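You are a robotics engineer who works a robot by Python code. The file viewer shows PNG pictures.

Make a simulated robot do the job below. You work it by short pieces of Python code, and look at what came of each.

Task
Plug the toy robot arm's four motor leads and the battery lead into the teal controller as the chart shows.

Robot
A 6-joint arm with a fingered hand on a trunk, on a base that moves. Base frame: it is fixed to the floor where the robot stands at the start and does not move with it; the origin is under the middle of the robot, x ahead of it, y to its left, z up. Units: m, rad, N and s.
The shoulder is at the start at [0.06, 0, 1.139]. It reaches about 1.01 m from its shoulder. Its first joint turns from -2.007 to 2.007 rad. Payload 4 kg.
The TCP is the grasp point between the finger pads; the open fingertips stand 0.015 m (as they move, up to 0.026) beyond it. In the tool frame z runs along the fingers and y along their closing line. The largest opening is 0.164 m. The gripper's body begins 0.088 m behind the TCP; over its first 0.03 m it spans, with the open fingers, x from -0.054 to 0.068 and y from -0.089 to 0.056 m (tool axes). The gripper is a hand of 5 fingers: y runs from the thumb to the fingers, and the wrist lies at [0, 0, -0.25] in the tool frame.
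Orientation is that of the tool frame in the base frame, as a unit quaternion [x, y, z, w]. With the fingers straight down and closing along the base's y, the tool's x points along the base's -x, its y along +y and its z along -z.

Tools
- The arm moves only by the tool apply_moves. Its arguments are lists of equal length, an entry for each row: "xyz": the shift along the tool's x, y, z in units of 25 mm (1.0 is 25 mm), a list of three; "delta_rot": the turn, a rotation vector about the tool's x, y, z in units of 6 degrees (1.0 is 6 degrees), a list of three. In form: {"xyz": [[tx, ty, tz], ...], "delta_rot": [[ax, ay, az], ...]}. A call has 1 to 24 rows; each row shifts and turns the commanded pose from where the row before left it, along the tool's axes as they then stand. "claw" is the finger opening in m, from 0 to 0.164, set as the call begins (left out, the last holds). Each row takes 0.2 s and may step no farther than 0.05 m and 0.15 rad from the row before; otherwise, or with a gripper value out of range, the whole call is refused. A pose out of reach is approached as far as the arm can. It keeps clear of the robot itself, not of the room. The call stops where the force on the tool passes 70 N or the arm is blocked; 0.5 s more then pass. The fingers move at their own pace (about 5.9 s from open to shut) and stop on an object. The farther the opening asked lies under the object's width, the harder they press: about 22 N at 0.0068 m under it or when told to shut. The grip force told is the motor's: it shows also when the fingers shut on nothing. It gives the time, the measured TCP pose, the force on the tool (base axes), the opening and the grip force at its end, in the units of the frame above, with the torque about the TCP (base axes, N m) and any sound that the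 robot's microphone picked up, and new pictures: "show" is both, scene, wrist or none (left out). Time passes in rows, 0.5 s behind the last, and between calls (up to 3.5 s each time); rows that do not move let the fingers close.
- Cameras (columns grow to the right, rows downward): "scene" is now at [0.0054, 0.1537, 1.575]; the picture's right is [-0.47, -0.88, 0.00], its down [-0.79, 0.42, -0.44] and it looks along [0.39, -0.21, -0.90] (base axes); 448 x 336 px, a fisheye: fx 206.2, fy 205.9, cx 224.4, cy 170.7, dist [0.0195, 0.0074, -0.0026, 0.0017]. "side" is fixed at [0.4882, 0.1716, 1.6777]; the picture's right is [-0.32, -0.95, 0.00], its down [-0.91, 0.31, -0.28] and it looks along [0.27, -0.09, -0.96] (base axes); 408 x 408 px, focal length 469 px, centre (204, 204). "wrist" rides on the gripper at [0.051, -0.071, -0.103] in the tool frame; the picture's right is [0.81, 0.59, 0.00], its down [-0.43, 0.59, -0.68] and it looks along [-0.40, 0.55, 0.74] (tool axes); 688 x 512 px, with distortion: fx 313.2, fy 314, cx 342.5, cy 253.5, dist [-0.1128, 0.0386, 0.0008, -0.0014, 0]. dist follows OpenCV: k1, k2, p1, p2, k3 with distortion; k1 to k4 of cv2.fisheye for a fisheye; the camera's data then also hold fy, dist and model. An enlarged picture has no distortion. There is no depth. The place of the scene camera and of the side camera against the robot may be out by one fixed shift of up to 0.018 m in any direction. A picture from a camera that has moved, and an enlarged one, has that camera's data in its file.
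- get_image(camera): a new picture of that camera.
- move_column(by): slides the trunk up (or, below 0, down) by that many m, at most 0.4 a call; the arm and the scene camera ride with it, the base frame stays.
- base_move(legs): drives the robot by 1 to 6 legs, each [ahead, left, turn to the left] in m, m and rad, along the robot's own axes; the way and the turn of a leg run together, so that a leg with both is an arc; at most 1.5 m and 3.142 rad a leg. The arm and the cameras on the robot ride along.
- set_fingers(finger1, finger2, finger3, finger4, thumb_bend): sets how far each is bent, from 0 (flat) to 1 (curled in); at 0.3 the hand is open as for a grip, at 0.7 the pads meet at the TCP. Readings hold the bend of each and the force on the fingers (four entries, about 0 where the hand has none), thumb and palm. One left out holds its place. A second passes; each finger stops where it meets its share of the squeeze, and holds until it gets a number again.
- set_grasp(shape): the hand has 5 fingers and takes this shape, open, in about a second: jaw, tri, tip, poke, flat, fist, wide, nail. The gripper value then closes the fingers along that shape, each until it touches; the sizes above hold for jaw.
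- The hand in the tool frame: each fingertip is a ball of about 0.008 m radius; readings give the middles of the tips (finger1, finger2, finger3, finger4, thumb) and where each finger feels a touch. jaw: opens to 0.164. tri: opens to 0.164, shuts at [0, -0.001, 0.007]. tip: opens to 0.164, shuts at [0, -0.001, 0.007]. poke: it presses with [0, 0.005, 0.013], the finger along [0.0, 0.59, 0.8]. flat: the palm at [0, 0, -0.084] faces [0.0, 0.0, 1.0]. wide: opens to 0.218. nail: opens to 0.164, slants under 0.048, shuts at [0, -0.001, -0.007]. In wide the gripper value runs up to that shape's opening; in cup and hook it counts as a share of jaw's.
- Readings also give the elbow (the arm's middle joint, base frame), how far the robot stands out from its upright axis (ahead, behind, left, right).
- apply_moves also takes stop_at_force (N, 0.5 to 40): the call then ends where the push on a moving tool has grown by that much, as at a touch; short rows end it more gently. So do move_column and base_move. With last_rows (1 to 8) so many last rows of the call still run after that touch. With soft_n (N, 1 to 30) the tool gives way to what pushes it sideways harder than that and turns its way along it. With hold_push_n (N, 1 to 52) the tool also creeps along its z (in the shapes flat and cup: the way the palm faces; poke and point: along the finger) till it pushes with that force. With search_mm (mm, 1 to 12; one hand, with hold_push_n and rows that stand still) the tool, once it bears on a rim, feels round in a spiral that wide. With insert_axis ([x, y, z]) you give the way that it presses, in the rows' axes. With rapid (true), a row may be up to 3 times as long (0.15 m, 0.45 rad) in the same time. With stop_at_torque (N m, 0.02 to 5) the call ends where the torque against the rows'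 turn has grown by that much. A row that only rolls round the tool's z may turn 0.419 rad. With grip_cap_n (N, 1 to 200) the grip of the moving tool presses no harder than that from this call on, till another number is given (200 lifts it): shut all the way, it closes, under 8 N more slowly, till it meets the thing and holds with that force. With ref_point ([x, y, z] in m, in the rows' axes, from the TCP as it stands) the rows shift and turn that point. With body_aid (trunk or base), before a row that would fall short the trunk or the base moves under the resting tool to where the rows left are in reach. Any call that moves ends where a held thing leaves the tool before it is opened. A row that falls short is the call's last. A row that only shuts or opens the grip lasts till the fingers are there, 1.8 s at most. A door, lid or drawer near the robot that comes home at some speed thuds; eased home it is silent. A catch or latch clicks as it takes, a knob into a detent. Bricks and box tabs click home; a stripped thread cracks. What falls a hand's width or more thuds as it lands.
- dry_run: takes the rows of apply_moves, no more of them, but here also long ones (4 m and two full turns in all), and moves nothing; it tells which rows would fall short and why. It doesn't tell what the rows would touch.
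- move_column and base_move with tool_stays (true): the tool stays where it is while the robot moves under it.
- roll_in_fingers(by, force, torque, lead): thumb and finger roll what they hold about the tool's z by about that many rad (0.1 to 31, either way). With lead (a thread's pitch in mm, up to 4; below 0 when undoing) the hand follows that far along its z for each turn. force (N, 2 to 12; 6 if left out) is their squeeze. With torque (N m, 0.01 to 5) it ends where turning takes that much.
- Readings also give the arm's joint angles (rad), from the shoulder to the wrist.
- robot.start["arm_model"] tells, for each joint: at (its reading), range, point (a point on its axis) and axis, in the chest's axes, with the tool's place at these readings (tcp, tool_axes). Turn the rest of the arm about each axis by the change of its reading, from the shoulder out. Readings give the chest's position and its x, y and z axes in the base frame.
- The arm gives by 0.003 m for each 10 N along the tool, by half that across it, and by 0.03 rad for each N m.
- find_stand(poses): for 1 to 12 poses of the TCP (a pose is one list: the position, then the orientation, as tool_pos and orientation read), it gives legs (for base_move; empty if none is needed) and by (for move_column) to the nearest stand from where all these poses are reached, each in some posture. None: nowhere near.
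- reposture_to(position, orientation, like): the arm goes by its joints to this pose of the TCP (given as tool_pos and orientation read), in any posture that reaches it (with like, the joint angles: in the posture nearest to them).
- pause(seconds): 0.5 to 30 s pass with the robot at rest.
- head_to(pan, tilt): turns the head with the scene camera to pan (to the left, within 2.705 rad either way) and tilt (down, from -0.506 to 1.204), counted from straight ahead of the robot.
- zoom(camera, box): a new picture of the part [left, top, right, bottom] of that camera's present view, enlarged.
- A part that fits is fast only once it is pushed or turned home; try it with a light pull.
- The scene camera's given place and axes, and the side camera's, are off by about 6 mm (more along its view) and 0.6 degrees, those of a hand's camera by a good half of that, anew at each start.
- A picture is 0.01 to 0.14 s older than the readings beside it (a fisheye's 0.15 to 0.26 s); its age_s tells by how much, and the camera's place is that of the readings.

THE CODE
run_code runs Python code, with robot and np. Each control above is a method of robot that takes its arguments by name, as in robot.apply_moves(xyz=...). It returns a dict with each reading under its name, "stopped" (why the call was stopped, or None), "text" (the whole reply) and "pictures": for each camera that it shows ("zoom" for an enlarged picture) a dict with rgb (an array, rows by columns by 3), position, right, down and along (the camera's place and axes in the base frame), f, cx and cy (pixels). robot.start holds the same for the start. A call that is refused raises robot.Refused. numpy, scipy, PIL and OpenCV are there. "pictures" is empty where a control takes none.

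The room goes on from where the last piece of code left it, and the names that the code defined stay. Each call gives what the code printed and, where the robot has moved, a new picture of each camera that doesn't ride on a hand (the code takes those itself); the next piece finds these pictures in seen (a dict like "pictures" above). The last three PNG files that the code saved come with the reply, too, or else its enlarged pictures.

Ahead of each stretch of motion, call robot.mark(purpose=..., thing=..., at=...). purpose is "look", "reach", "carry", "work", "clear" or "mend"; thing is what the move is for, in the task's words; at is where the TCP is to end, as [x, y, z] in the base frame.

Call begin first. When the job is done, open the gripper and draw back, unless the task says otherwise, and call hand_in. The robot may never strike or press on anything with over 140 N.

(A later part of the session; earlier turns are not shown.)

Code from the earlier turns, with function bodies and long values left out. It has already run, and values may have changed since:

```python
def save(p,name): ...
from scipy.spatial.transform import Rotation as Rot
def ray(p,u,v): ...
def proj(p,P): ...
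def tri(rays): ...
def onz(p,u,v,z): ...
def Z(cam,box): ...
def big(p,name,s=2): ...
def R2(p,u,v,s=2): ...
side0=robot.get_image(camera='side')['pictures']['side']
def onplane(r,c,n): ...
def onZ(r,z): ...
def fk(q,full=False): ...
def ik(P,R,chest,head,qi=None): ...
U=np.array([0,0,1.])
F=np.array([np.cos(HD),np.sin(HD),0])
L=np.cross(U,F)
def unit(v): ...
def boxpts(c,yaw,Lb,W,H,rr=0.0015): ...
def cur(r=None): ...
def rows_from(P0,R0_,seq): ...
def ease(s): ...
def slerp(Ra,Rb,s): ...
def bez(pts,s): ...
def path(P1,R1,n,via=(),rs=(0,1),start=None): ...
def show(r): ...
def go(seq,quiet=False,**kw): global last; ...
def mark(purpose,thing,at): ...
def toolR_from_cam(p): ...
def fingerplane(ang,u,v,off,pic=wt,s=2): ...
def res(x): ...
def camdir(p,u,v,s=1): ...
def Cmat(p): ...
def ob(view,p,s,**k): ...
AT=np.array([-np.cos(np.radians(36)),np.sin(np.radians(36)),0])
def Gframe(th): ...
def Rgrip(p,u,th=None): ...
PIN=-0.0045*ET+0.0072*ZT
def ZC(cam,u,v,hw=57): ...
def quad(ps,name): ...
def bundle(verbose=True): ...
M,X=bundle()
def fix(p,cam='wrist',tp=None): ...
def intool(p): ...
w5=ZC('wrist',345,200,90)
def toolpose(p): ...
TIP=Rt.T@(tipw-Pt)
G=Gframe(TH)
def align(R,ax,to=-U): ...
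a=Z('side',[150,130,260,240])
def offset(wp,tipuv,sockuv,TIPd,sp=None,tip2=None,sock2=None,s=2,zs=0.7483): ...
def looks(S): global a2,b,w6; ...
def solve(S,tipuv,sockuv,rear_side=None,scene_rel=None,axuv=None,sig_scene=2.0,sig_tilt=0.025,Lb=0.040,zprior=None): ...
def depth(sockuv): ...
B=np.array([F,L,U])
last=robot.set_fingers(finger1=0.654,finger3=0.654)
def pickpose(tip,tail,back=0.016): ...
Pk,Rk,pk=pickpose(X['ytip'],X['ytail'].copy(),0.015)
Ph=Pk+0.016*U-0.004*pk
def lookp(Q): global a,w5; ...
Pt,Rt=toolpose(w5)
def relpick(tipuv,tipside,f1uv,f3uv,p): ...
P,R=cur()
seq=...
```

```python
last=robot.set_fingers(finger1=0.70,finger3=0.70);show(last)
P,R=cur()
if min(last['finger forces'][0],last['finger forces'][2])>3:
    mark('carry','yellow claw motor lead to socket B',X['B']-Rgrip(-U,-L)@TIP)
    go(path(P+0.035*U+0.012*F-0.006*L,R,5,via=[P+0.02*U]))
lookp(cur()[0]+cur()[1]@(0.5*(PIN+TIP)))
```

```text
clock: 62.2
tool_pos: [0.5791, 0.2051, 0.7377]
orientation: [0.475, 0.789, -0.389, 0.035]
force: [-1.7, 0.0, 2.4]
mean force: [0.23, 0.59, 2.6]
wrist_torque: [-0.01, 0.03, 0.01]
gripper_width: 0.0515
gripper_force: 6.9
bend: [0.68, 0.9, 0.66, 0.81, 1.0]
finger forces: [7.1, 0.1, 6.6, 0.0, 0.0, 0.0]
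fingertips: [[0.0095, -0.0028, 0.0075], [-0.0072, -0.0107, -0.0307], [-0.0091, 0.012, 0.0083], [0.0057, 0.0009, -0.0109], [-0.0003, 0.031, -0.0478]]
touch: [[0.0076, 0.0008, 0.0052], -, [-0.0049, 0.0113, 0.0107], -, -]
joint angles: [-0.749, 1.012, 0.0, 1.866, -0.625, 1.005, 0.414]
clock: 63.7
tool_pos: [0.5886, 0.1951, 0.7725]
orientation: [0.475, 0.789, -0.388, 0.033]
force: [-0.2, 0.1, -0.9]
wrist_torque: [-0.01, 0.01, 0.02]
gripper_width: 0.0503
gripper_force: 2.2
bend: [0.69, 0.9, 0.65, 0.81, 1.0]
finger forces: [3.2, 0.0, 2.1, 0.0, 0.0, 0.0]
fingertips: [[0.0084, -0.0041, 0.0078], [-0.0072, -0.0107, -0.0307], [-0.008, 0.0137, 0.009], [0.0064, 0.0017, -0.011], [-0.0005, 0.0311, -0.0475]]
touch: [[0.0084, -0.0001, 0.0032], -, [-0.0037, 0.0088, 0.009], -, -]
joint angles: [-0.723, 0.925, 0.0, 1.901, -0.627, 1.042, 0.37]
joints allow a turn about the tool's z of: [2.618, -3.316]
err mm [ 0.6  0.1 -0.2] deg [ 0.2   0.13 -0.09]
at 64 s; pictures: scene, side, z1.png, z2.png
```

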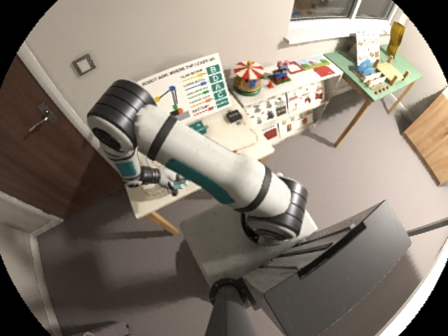

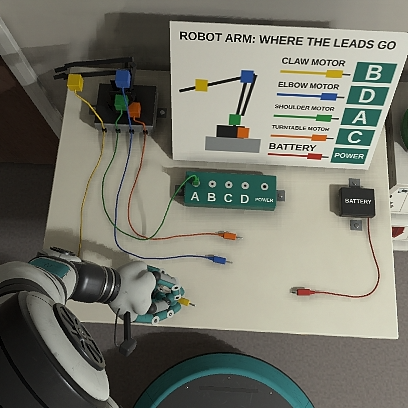

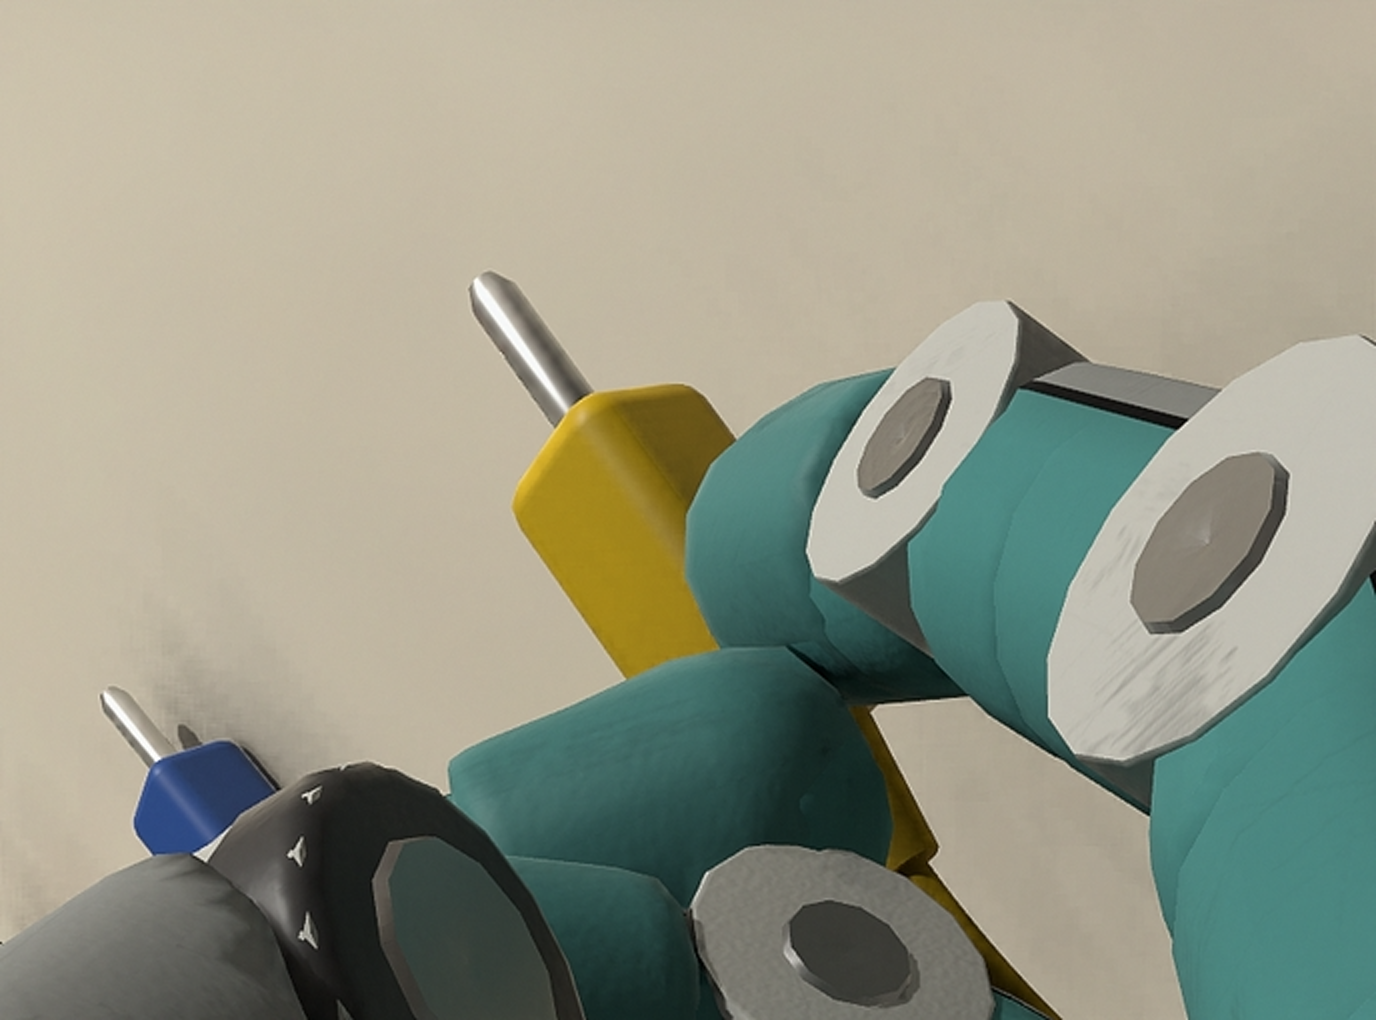

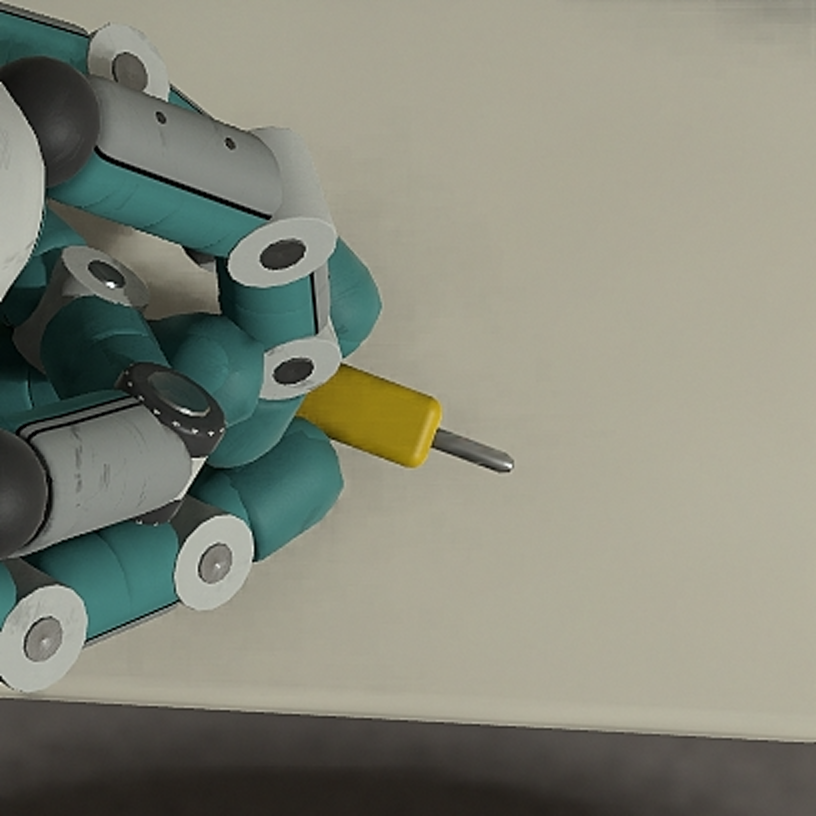

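```python
last=robot.set_fingers(finger3=0.695);show(last)
lookp(cur()[0]+cur()[1]@(0.5*(PIN+TIP)))
```

```text
clock: 65.3
tool_pos: [0.5885, 0.1946, 0.7723]
orientation: [0.475, 0.789, -0.388, 0.033]
force: [0.5, 0.1, -0.1]
mean force: [0.2, -0.21, -0.09]
wrist_torque: [0.0, -0.03, 0.0]
gripper_width: 0.0519
gripper_force: 2.3
bend: [0.66, 0.9, 0.68, 0.81, 1.0]
finger forces: [2.8, 0.0, 2.6, 0.0, 0.1, 0.1]
fingertips: [[0.0139, -0.0023, 0.0091], [-0.0072, -0.0107, -0.0307], [-0.0086, 0.0088, 0.008], [0.0069, 0.0009, -0.0113], [-0.0008, 0.0306, -0.0488]]
touch: [[0.0085, -0.0002, 0.0087], -, [-0.0026, 0.0074, 0.008], -, -]
joint angles: [-0.723, 0.925, 0.0, 1.901, -0.628, 1.042, 0.372]
at 66 s; pictures: scene, side, z1.png, z2.png
```

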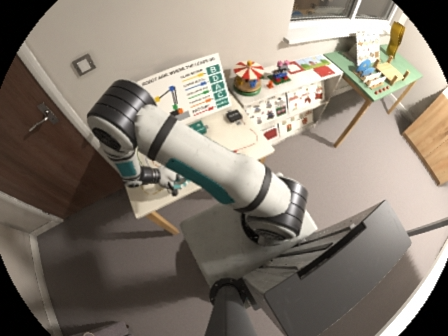

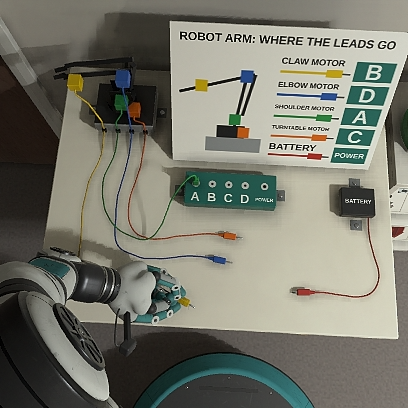

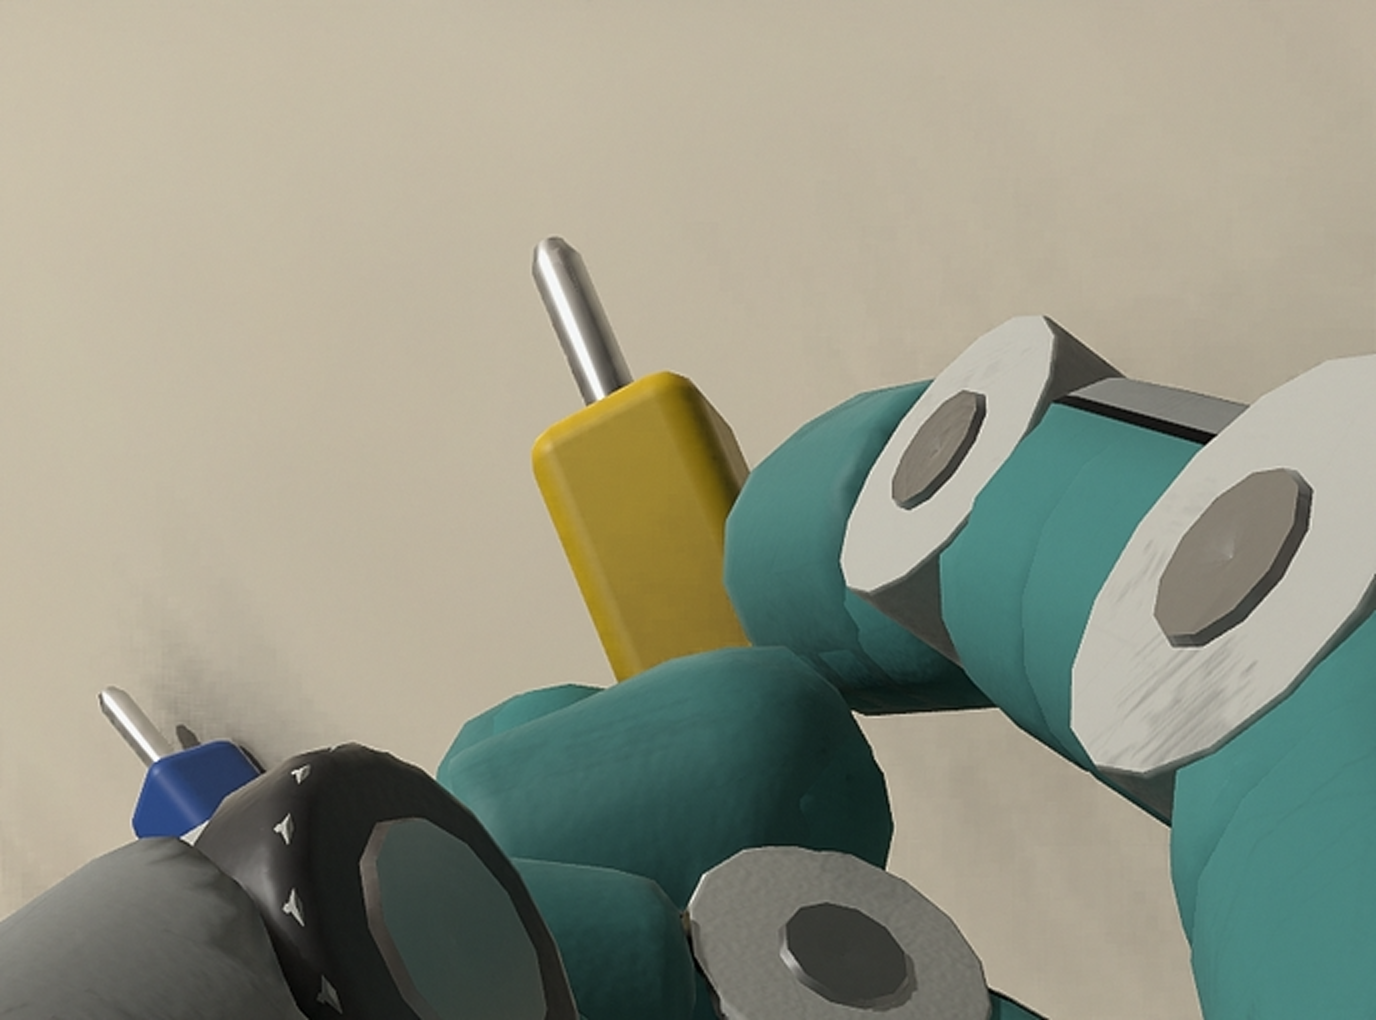

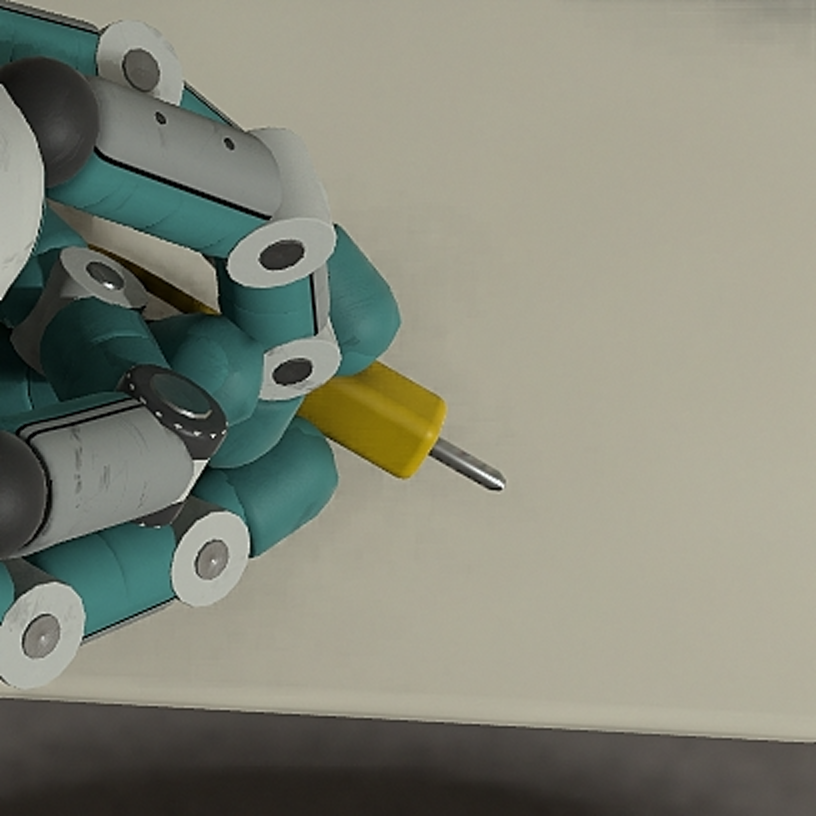

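```python
P,R=cur()
mark('mend','yellow claw motor lead',P-0.035*U)
seq=[(P-z*U,R) for z in (0.004,0.009,0.014,0.019,0.024,0.028,0.030,0.0315,0.0327,0.0337,0.0345)]
go(seq,stop_at_force=2)
lookp(cur()[0]+cur()[1]@(0.5*(PIN+TIP)))
```

```text
clock: 68.2
tool_pos: [0.5895, 0.1937, 0.74]
orientation: [0.475, 0.789, -0.388, 0.033]
force: [-0.1, 0.0, 1.0]
wrist_torque: [-0.01, 0.0, -0.03]
gripper_width: 0.0482
gripper_force: 5.2
bend: [0.68, 0.9, 0.69, 0.81, 1.0]
finger forces: [5.7, 0.0, 4.5, 0.0, 0.0, 0.0]
fingertips: [[0.0117, 0.0016, 0.0068], [-0.0072, -0.0107, -0.0311], [-0.0105, 0.0048, 0.0052], [0.0069, 0.0009, -0.0113], [0.0001, 0.031, -0.0466]]
touch: [[0.0076, 0.0017, 0.0061], -, [-0.0056, 0.0063, 0.0067], -, -]
joint angles: [-0.721, 1.009, 0.0, 1.854, -0.642, 1.012, 0.396]
joints allow a turn about the tool's z of: [2.618, -3.316]
stopped in row 10: the force on the tool changed by as much as was asked; the commanded pose now lies on the row's line, as far along as the tool got
err mm [ 1.  -0.9  2.2] deg [0. 0. 0.]
at 68 s; pictures: scene, side, z1.png, z2.png
```

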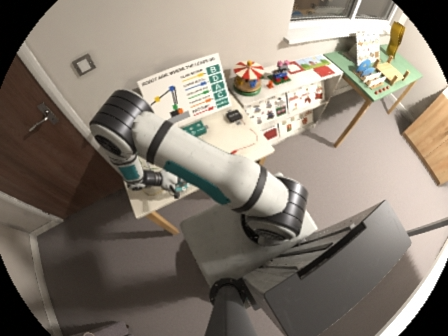

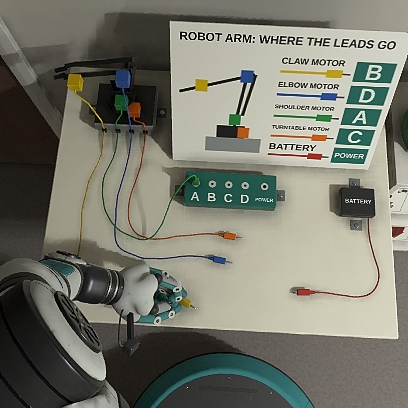

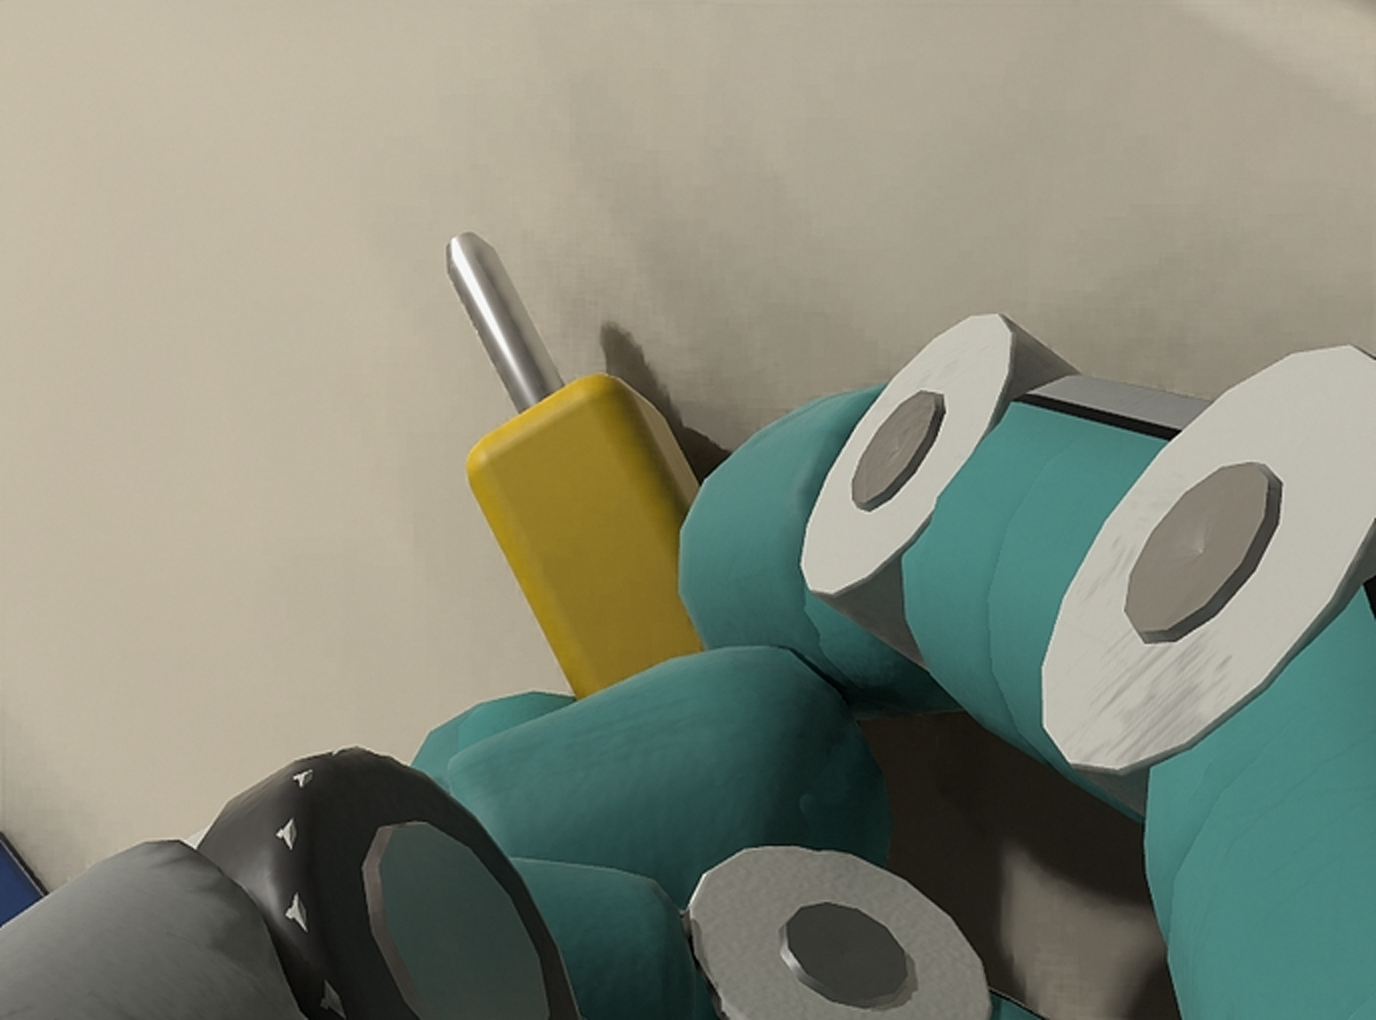

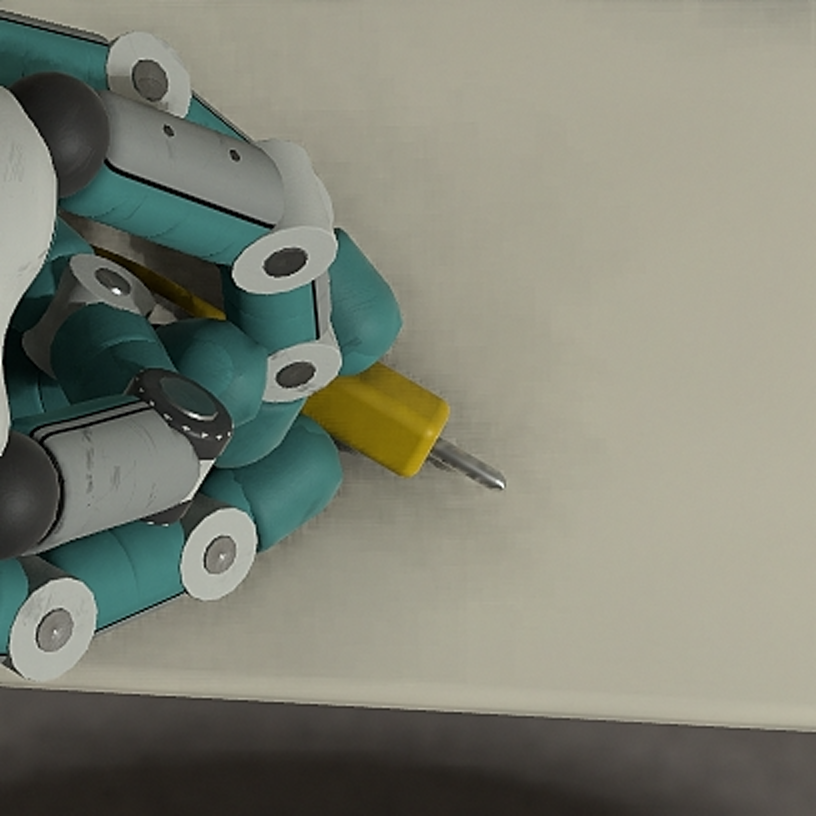

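```python
last=robot.set_fingers(finger1=0.655,finger3=0.655);show(last)
lookp(cur()[0]+cur()[1]@(0.5*(PIN+TIP)))
```

```text
clock: 69.4
tool_pos: [0.5879, 0.1943, 0.7411]
orientation: [0.475, 0.789, -0.389, 0.033]
force: [-0.9, 0.8, 1.6]
mean force: [0.07, -0.07, 1.24]
wrist_torque: [-0.01, 0.03, -0.01]
gripper_width: 0.0506
gripper_force: 1.1
bend: [0.65, 0.91, 0.65, 0.81, 1.0]
finger forces: [2.4, 0.0, 0.0, 0.0, 0.0, 0.0]
fingertips: [[0.0181, -0.0022, 0.0066], [-0.0072, -0.0107, -0.0311], [-0.0176, 0.0119, 0.0069], [0.0069, 0.0009, -0.0113], [-0.0002, 0.0305, -0.0479]]
touch: [[0.0177, 0.0052, 0.0153], -, -, -, -]
joint angles: [-0.723, 1.005, 0.0, 1.855, -0.641, 1.012, 0.394]
at 69 s; pictures: scene, side, z1.png, z2.png
```

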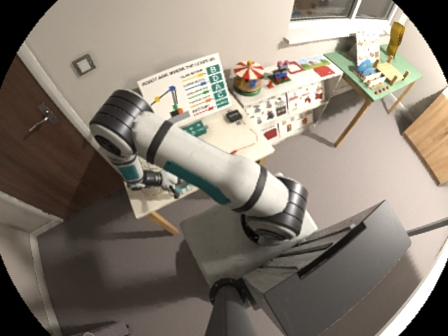

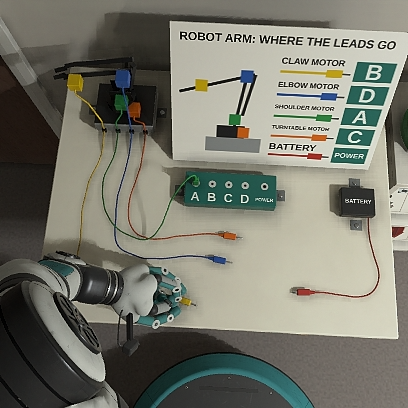

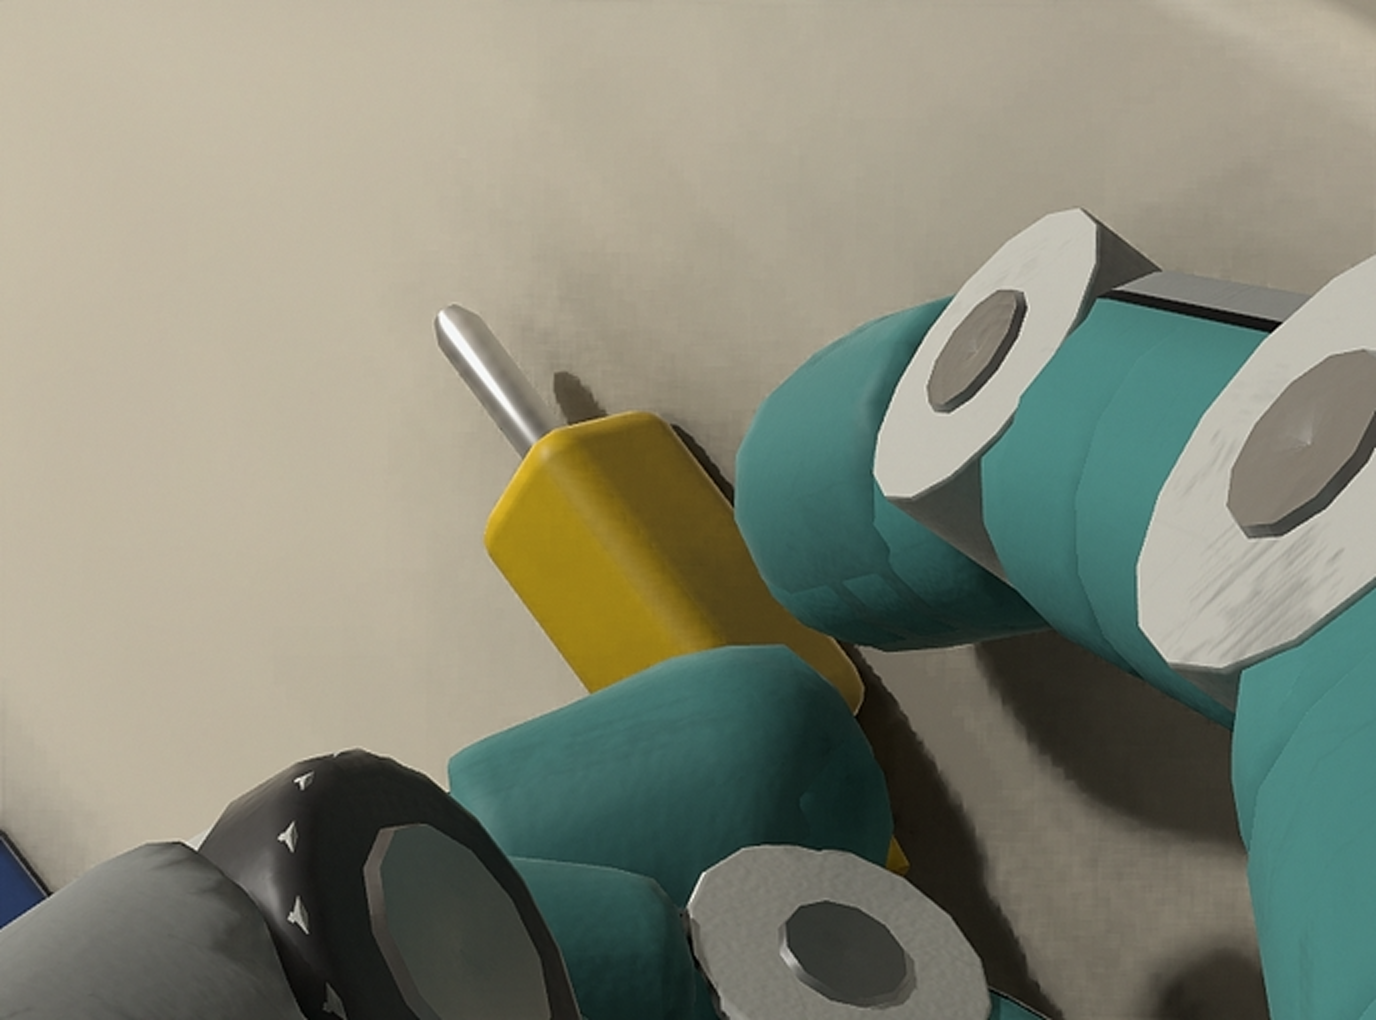

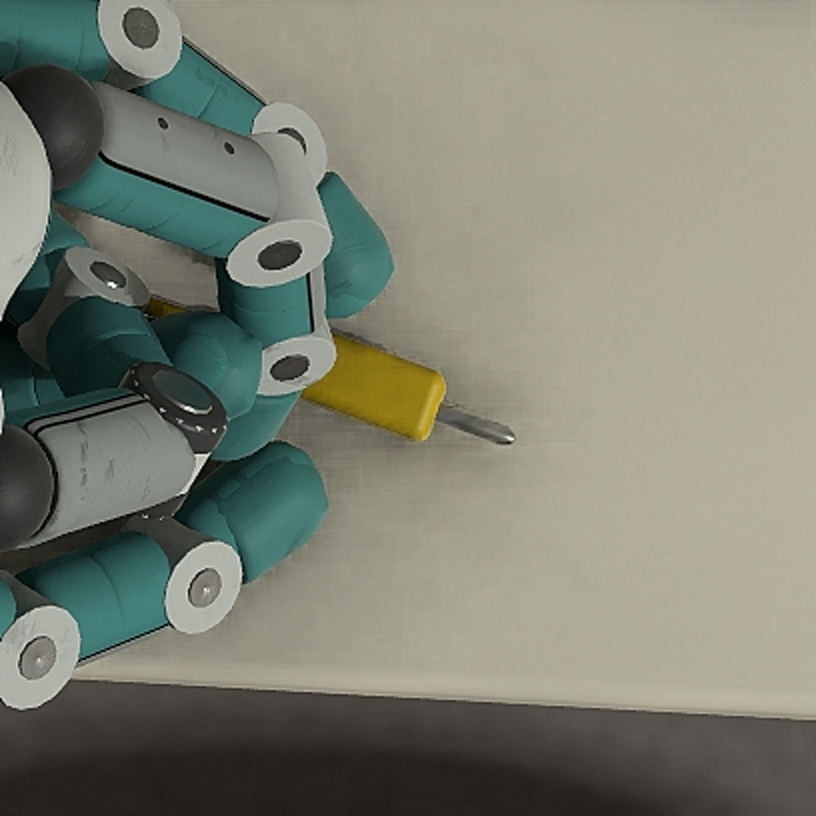

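```python
af=fix(a,'side');T_=onZ(R2(af,515,437),0.7248);Fr=onZ(R2(af,437,412),0.7248)
e1=onZ(R2(af,335,334),0.7305);e2=onZ(R2(af,435,370),0.7305);print(unit(T_-Fr),unit(e2-e1),pk)
pk=unit(unit(T_-Fr)+unit(e2-e1))
Pk,Rk,pk=pickpose(T_,T_-0.05*pk,0.018)
Pt,Rt=toolpose(w5);P,R=cur();dP=Pk-Pt;dP[2]=0.001;print(dP)
go(path(P+dP,Rk,5))
lookp(cur()[0]+cur()[1]@(0.5*(PIN+TIP)))
```

```text
[-0.5984 -0.8012  0.    ] [-0.6263 -0.7796  0.    ] [-0.4422 -0.8969  0.    ]
[ 0.0021 -0.0057  0.001 ]
clock: 70.9
tool_pos: [0.59, 0.1868, 0.7427]
orientation: [0.552, 0.737, -0.39, -0.003]
force: [-1.0, 0.5, -1.4]
wrist_torque: [0.02, -0.02, 0.02]
gripper_width: 0.0524
gripper_force: 0.1
bend: [0.65, 0.91, 0.65, 0.81, 1.0]
finger forces: [0.1, 0.1, 0.0, 0.0, 0.1, 0.1]
fingertips: [[0.0172, -0.0044, 0.0066], [-0.0072, -0.0107, -0.0311], [-0.0122, 0.0144, 0.0073], [0.0069, 0.0009, -0.0113], [-0.0002, 0.0305, -0.0479]]
joint angles: [-0.653, 1.031, 0.0, 1.778, -0.522, 1.077, 0.407]
joints allow a turn about the tool's z of: [2.618, -3.316]
err mm [-0.  -1.8  0.6] deg [-0.1  -0.28  0.22]
at 71 s; pictures: scene, side, z1.png, z2.png
```

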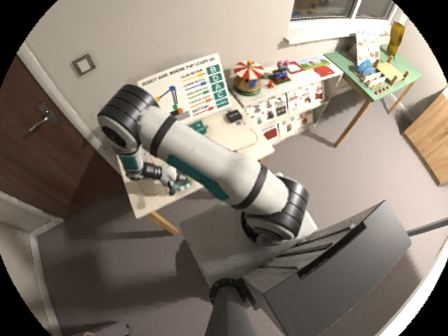

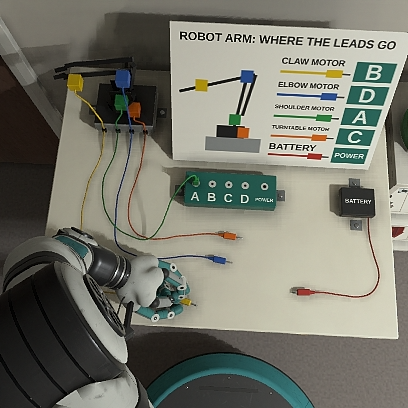

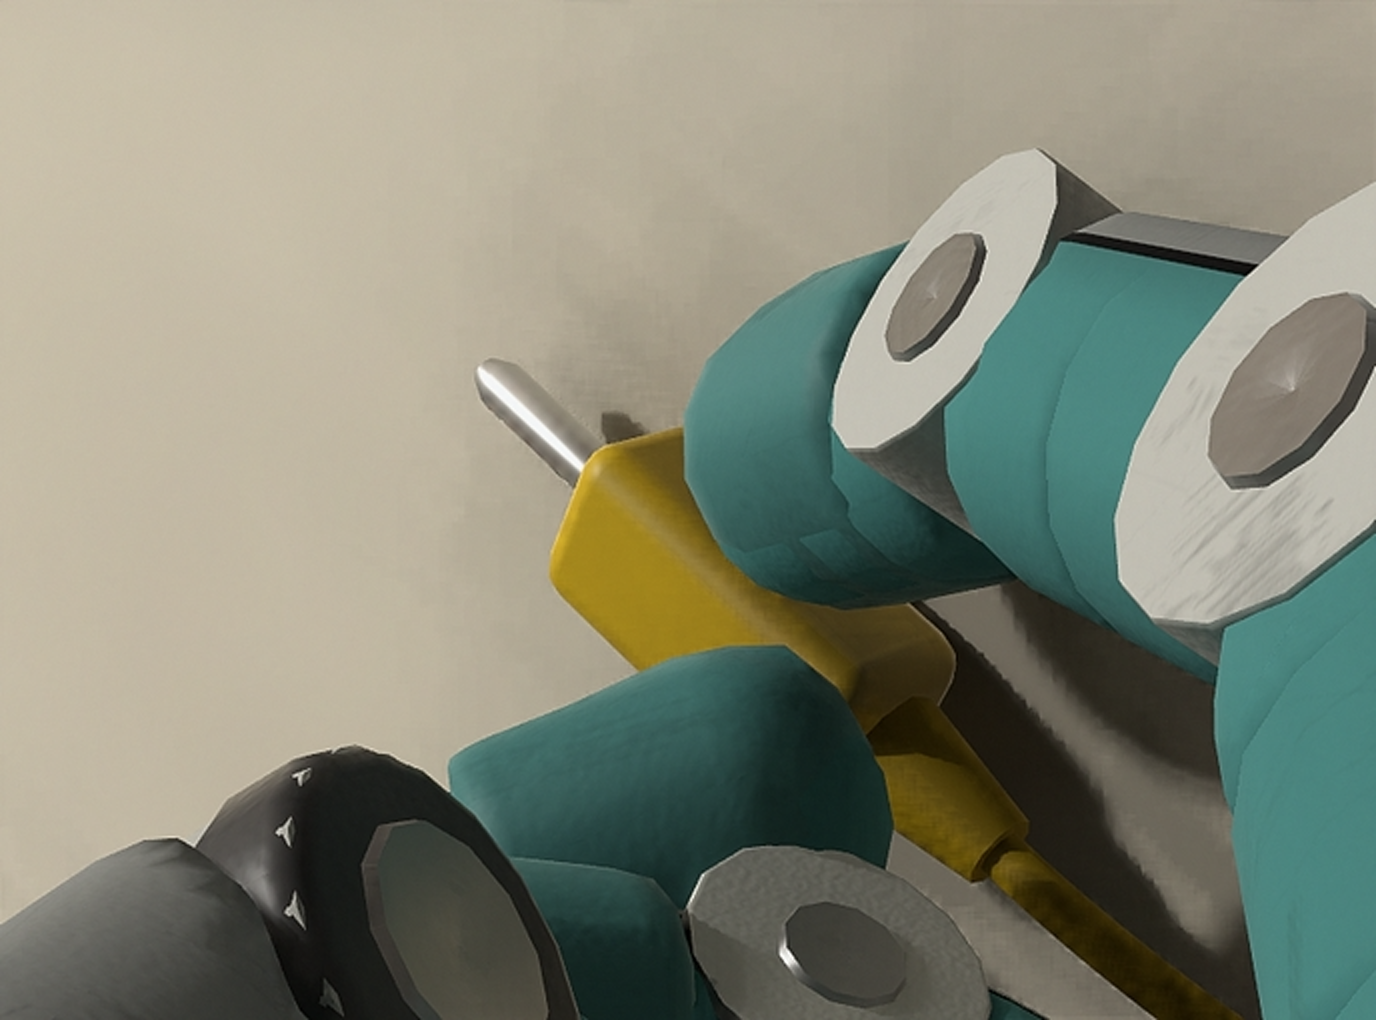

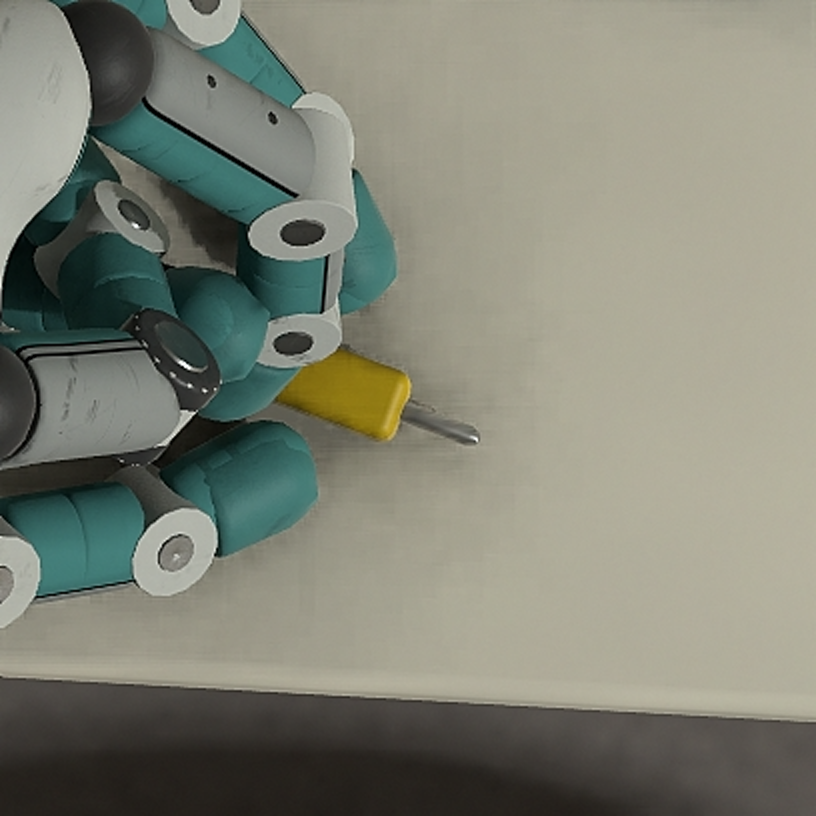

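```python
last=robot.set_fingers(finger1=0.66,finger3=0.673);print(np.array(last['fingertips'])[[0,2]]@G)
P,R=cur();ak=np.cross(U,pk)
Rr=Rot.from_rotvec(-np.radians(2.5)*pk).as_matrix()@R
P1=P+R@PIN-Rr@PIN-0.001*pk+0.0005*ak
seq=[(P1-z*U,Rr) for z in (0.0012,0.0024,0.0032,0.0039,0.0045,0.0051,0.0057,0.0063,0.0069,0.0075,0.0081)]
print((Rr@AT)[2])
go(seq,stop_at_force=1.3)
lookp(cur()[0]+cur()[1]@(0.5*(PIN+TIP)))
print(np.array(last['fingertips'])[[0,2]]@G)
```

```text
[[ 0.0008 -0.0078 -0.0155]
 [ 0.0021 -0.0071  0.0145]]
-0.03871121696093702
clock: 74.0
tool_pos: [0.5924, 0.1875, 0.7373]
orientation: [0.547, 0.74, -0.391, -0.024]
force: [0.0, -0.2, 1.7]
wrist_torque: [-0.03, 0.02, 0.02]
gripper_width: 0.0505
gripper_force: 1.2
bend: [0.67, 0.91, 0.68, 0.81, 1.0]
finger forces: [0.1, 0.0, 1.7, 0.0, 0.1, 0.0]
fingertips: [[0.0154, -0.0034, 0.0065], [-0.0072, -0.0107, -0.0311], [-0.0078, 0.0111, 0.006], [0.0069, 0.0009, -0.0113], [-0.0002, 0.0305, -0.0479]]
touch: [-, -, [-0.0029, 0.0119, 0.0149], -, -]
joint angles: [-0.639, 1.052, 0.0, 1.747, -0.496, 1.094, 0.353]
joints allow a turn about the tool's z of: [2.618, -3.316]
stopped in row 9: the force on the tool changed by as much as was asked; the commanded pose now lies on the row's line, as far along as the tool got
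err mm [0.9 0.3 2.7] deg [-0.16  0.09 -0.32]
[[ 0.0003 -0.009  -0.0145]
 [ 0.0013 -0.0073  0.0128]]
at 74 s; pictures: scene, side, z1.png, z2.png
```

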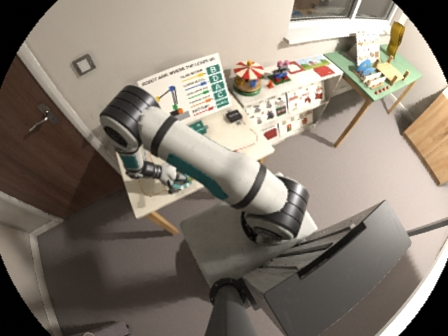

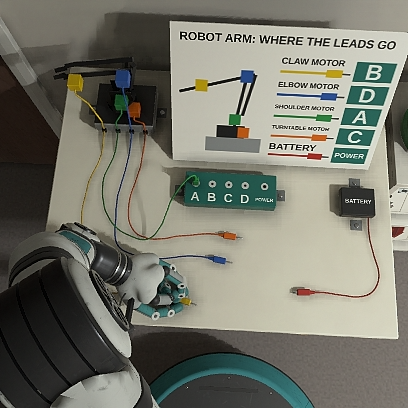

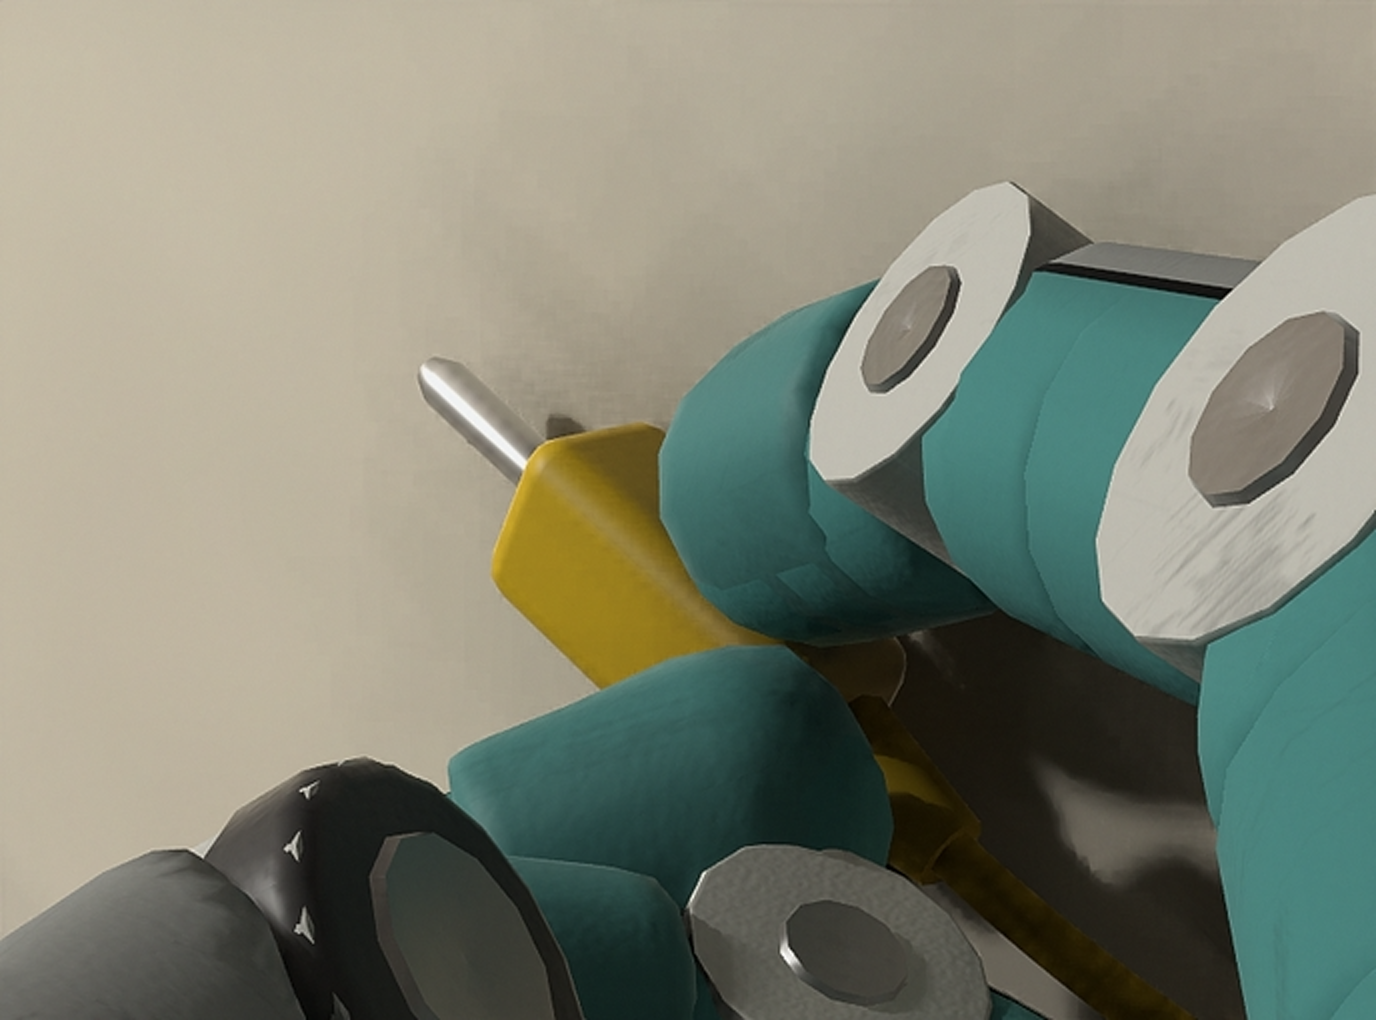

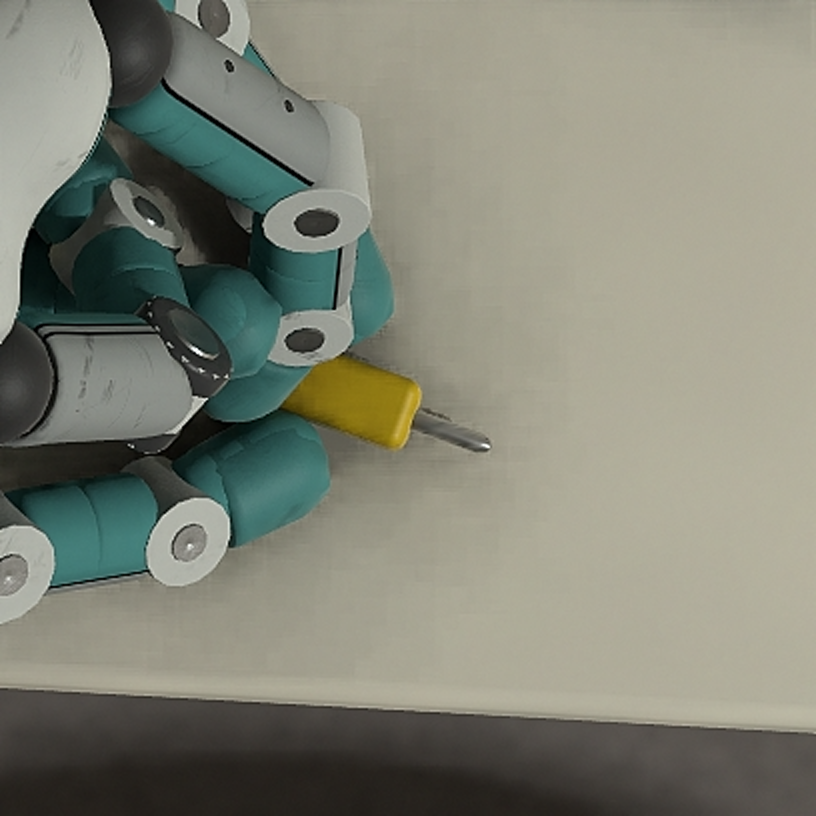

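```python
last=robot.set_fingers(finger1=0.69,finger3=0.712);show(last)
lookp(cur()[0]+cur()[1]@(0.5*(PIN+TIP)))
print(np.array(last['fingertips'])[[0,2]]@G)
```

```text
clock: 75.4
tool_pos: [0.592, 0.1882, 0.7384]
orientation: [0.547, 0.74, -0.39, -0.025]
force: [-0.1, -0.5, 0.7]
mean force: [0.31, 0.21, 1.92]
wrist_torque: [-0.02, 0.05, -0.04]
gripper_width: 0.0532
gripper_force: 4.6
bend: [0.66, 0.9, 0.68, 0.81, 1.0]
finger forces: [4.9, 0.0, 4.6, 0.1, 0.0, 0.0]
fingertips: [[0.0124, -0.0053, 0.0088], [-0.0072, -0.0107, -0.0305], [-0.0077, 0.0085, 0.0078], [0.0069, 0.0009, -0.0113], [0.0003, 0.0308, -0.0483]]
touch: [[0.008, -0.002, 0.01], -, [-0.0023, 0.005, 0.0075], -, -]
joint angles: [-0.641, 1.051, 0.0, 1.749, -0.494, 1.094, 0.353]
[[ 0.0042 -0.0083 -0.0131]
 [ 0.004  -0.0071  0.0112]]
at 75 s; pictures: scene, side, z1.png, z2.png
```

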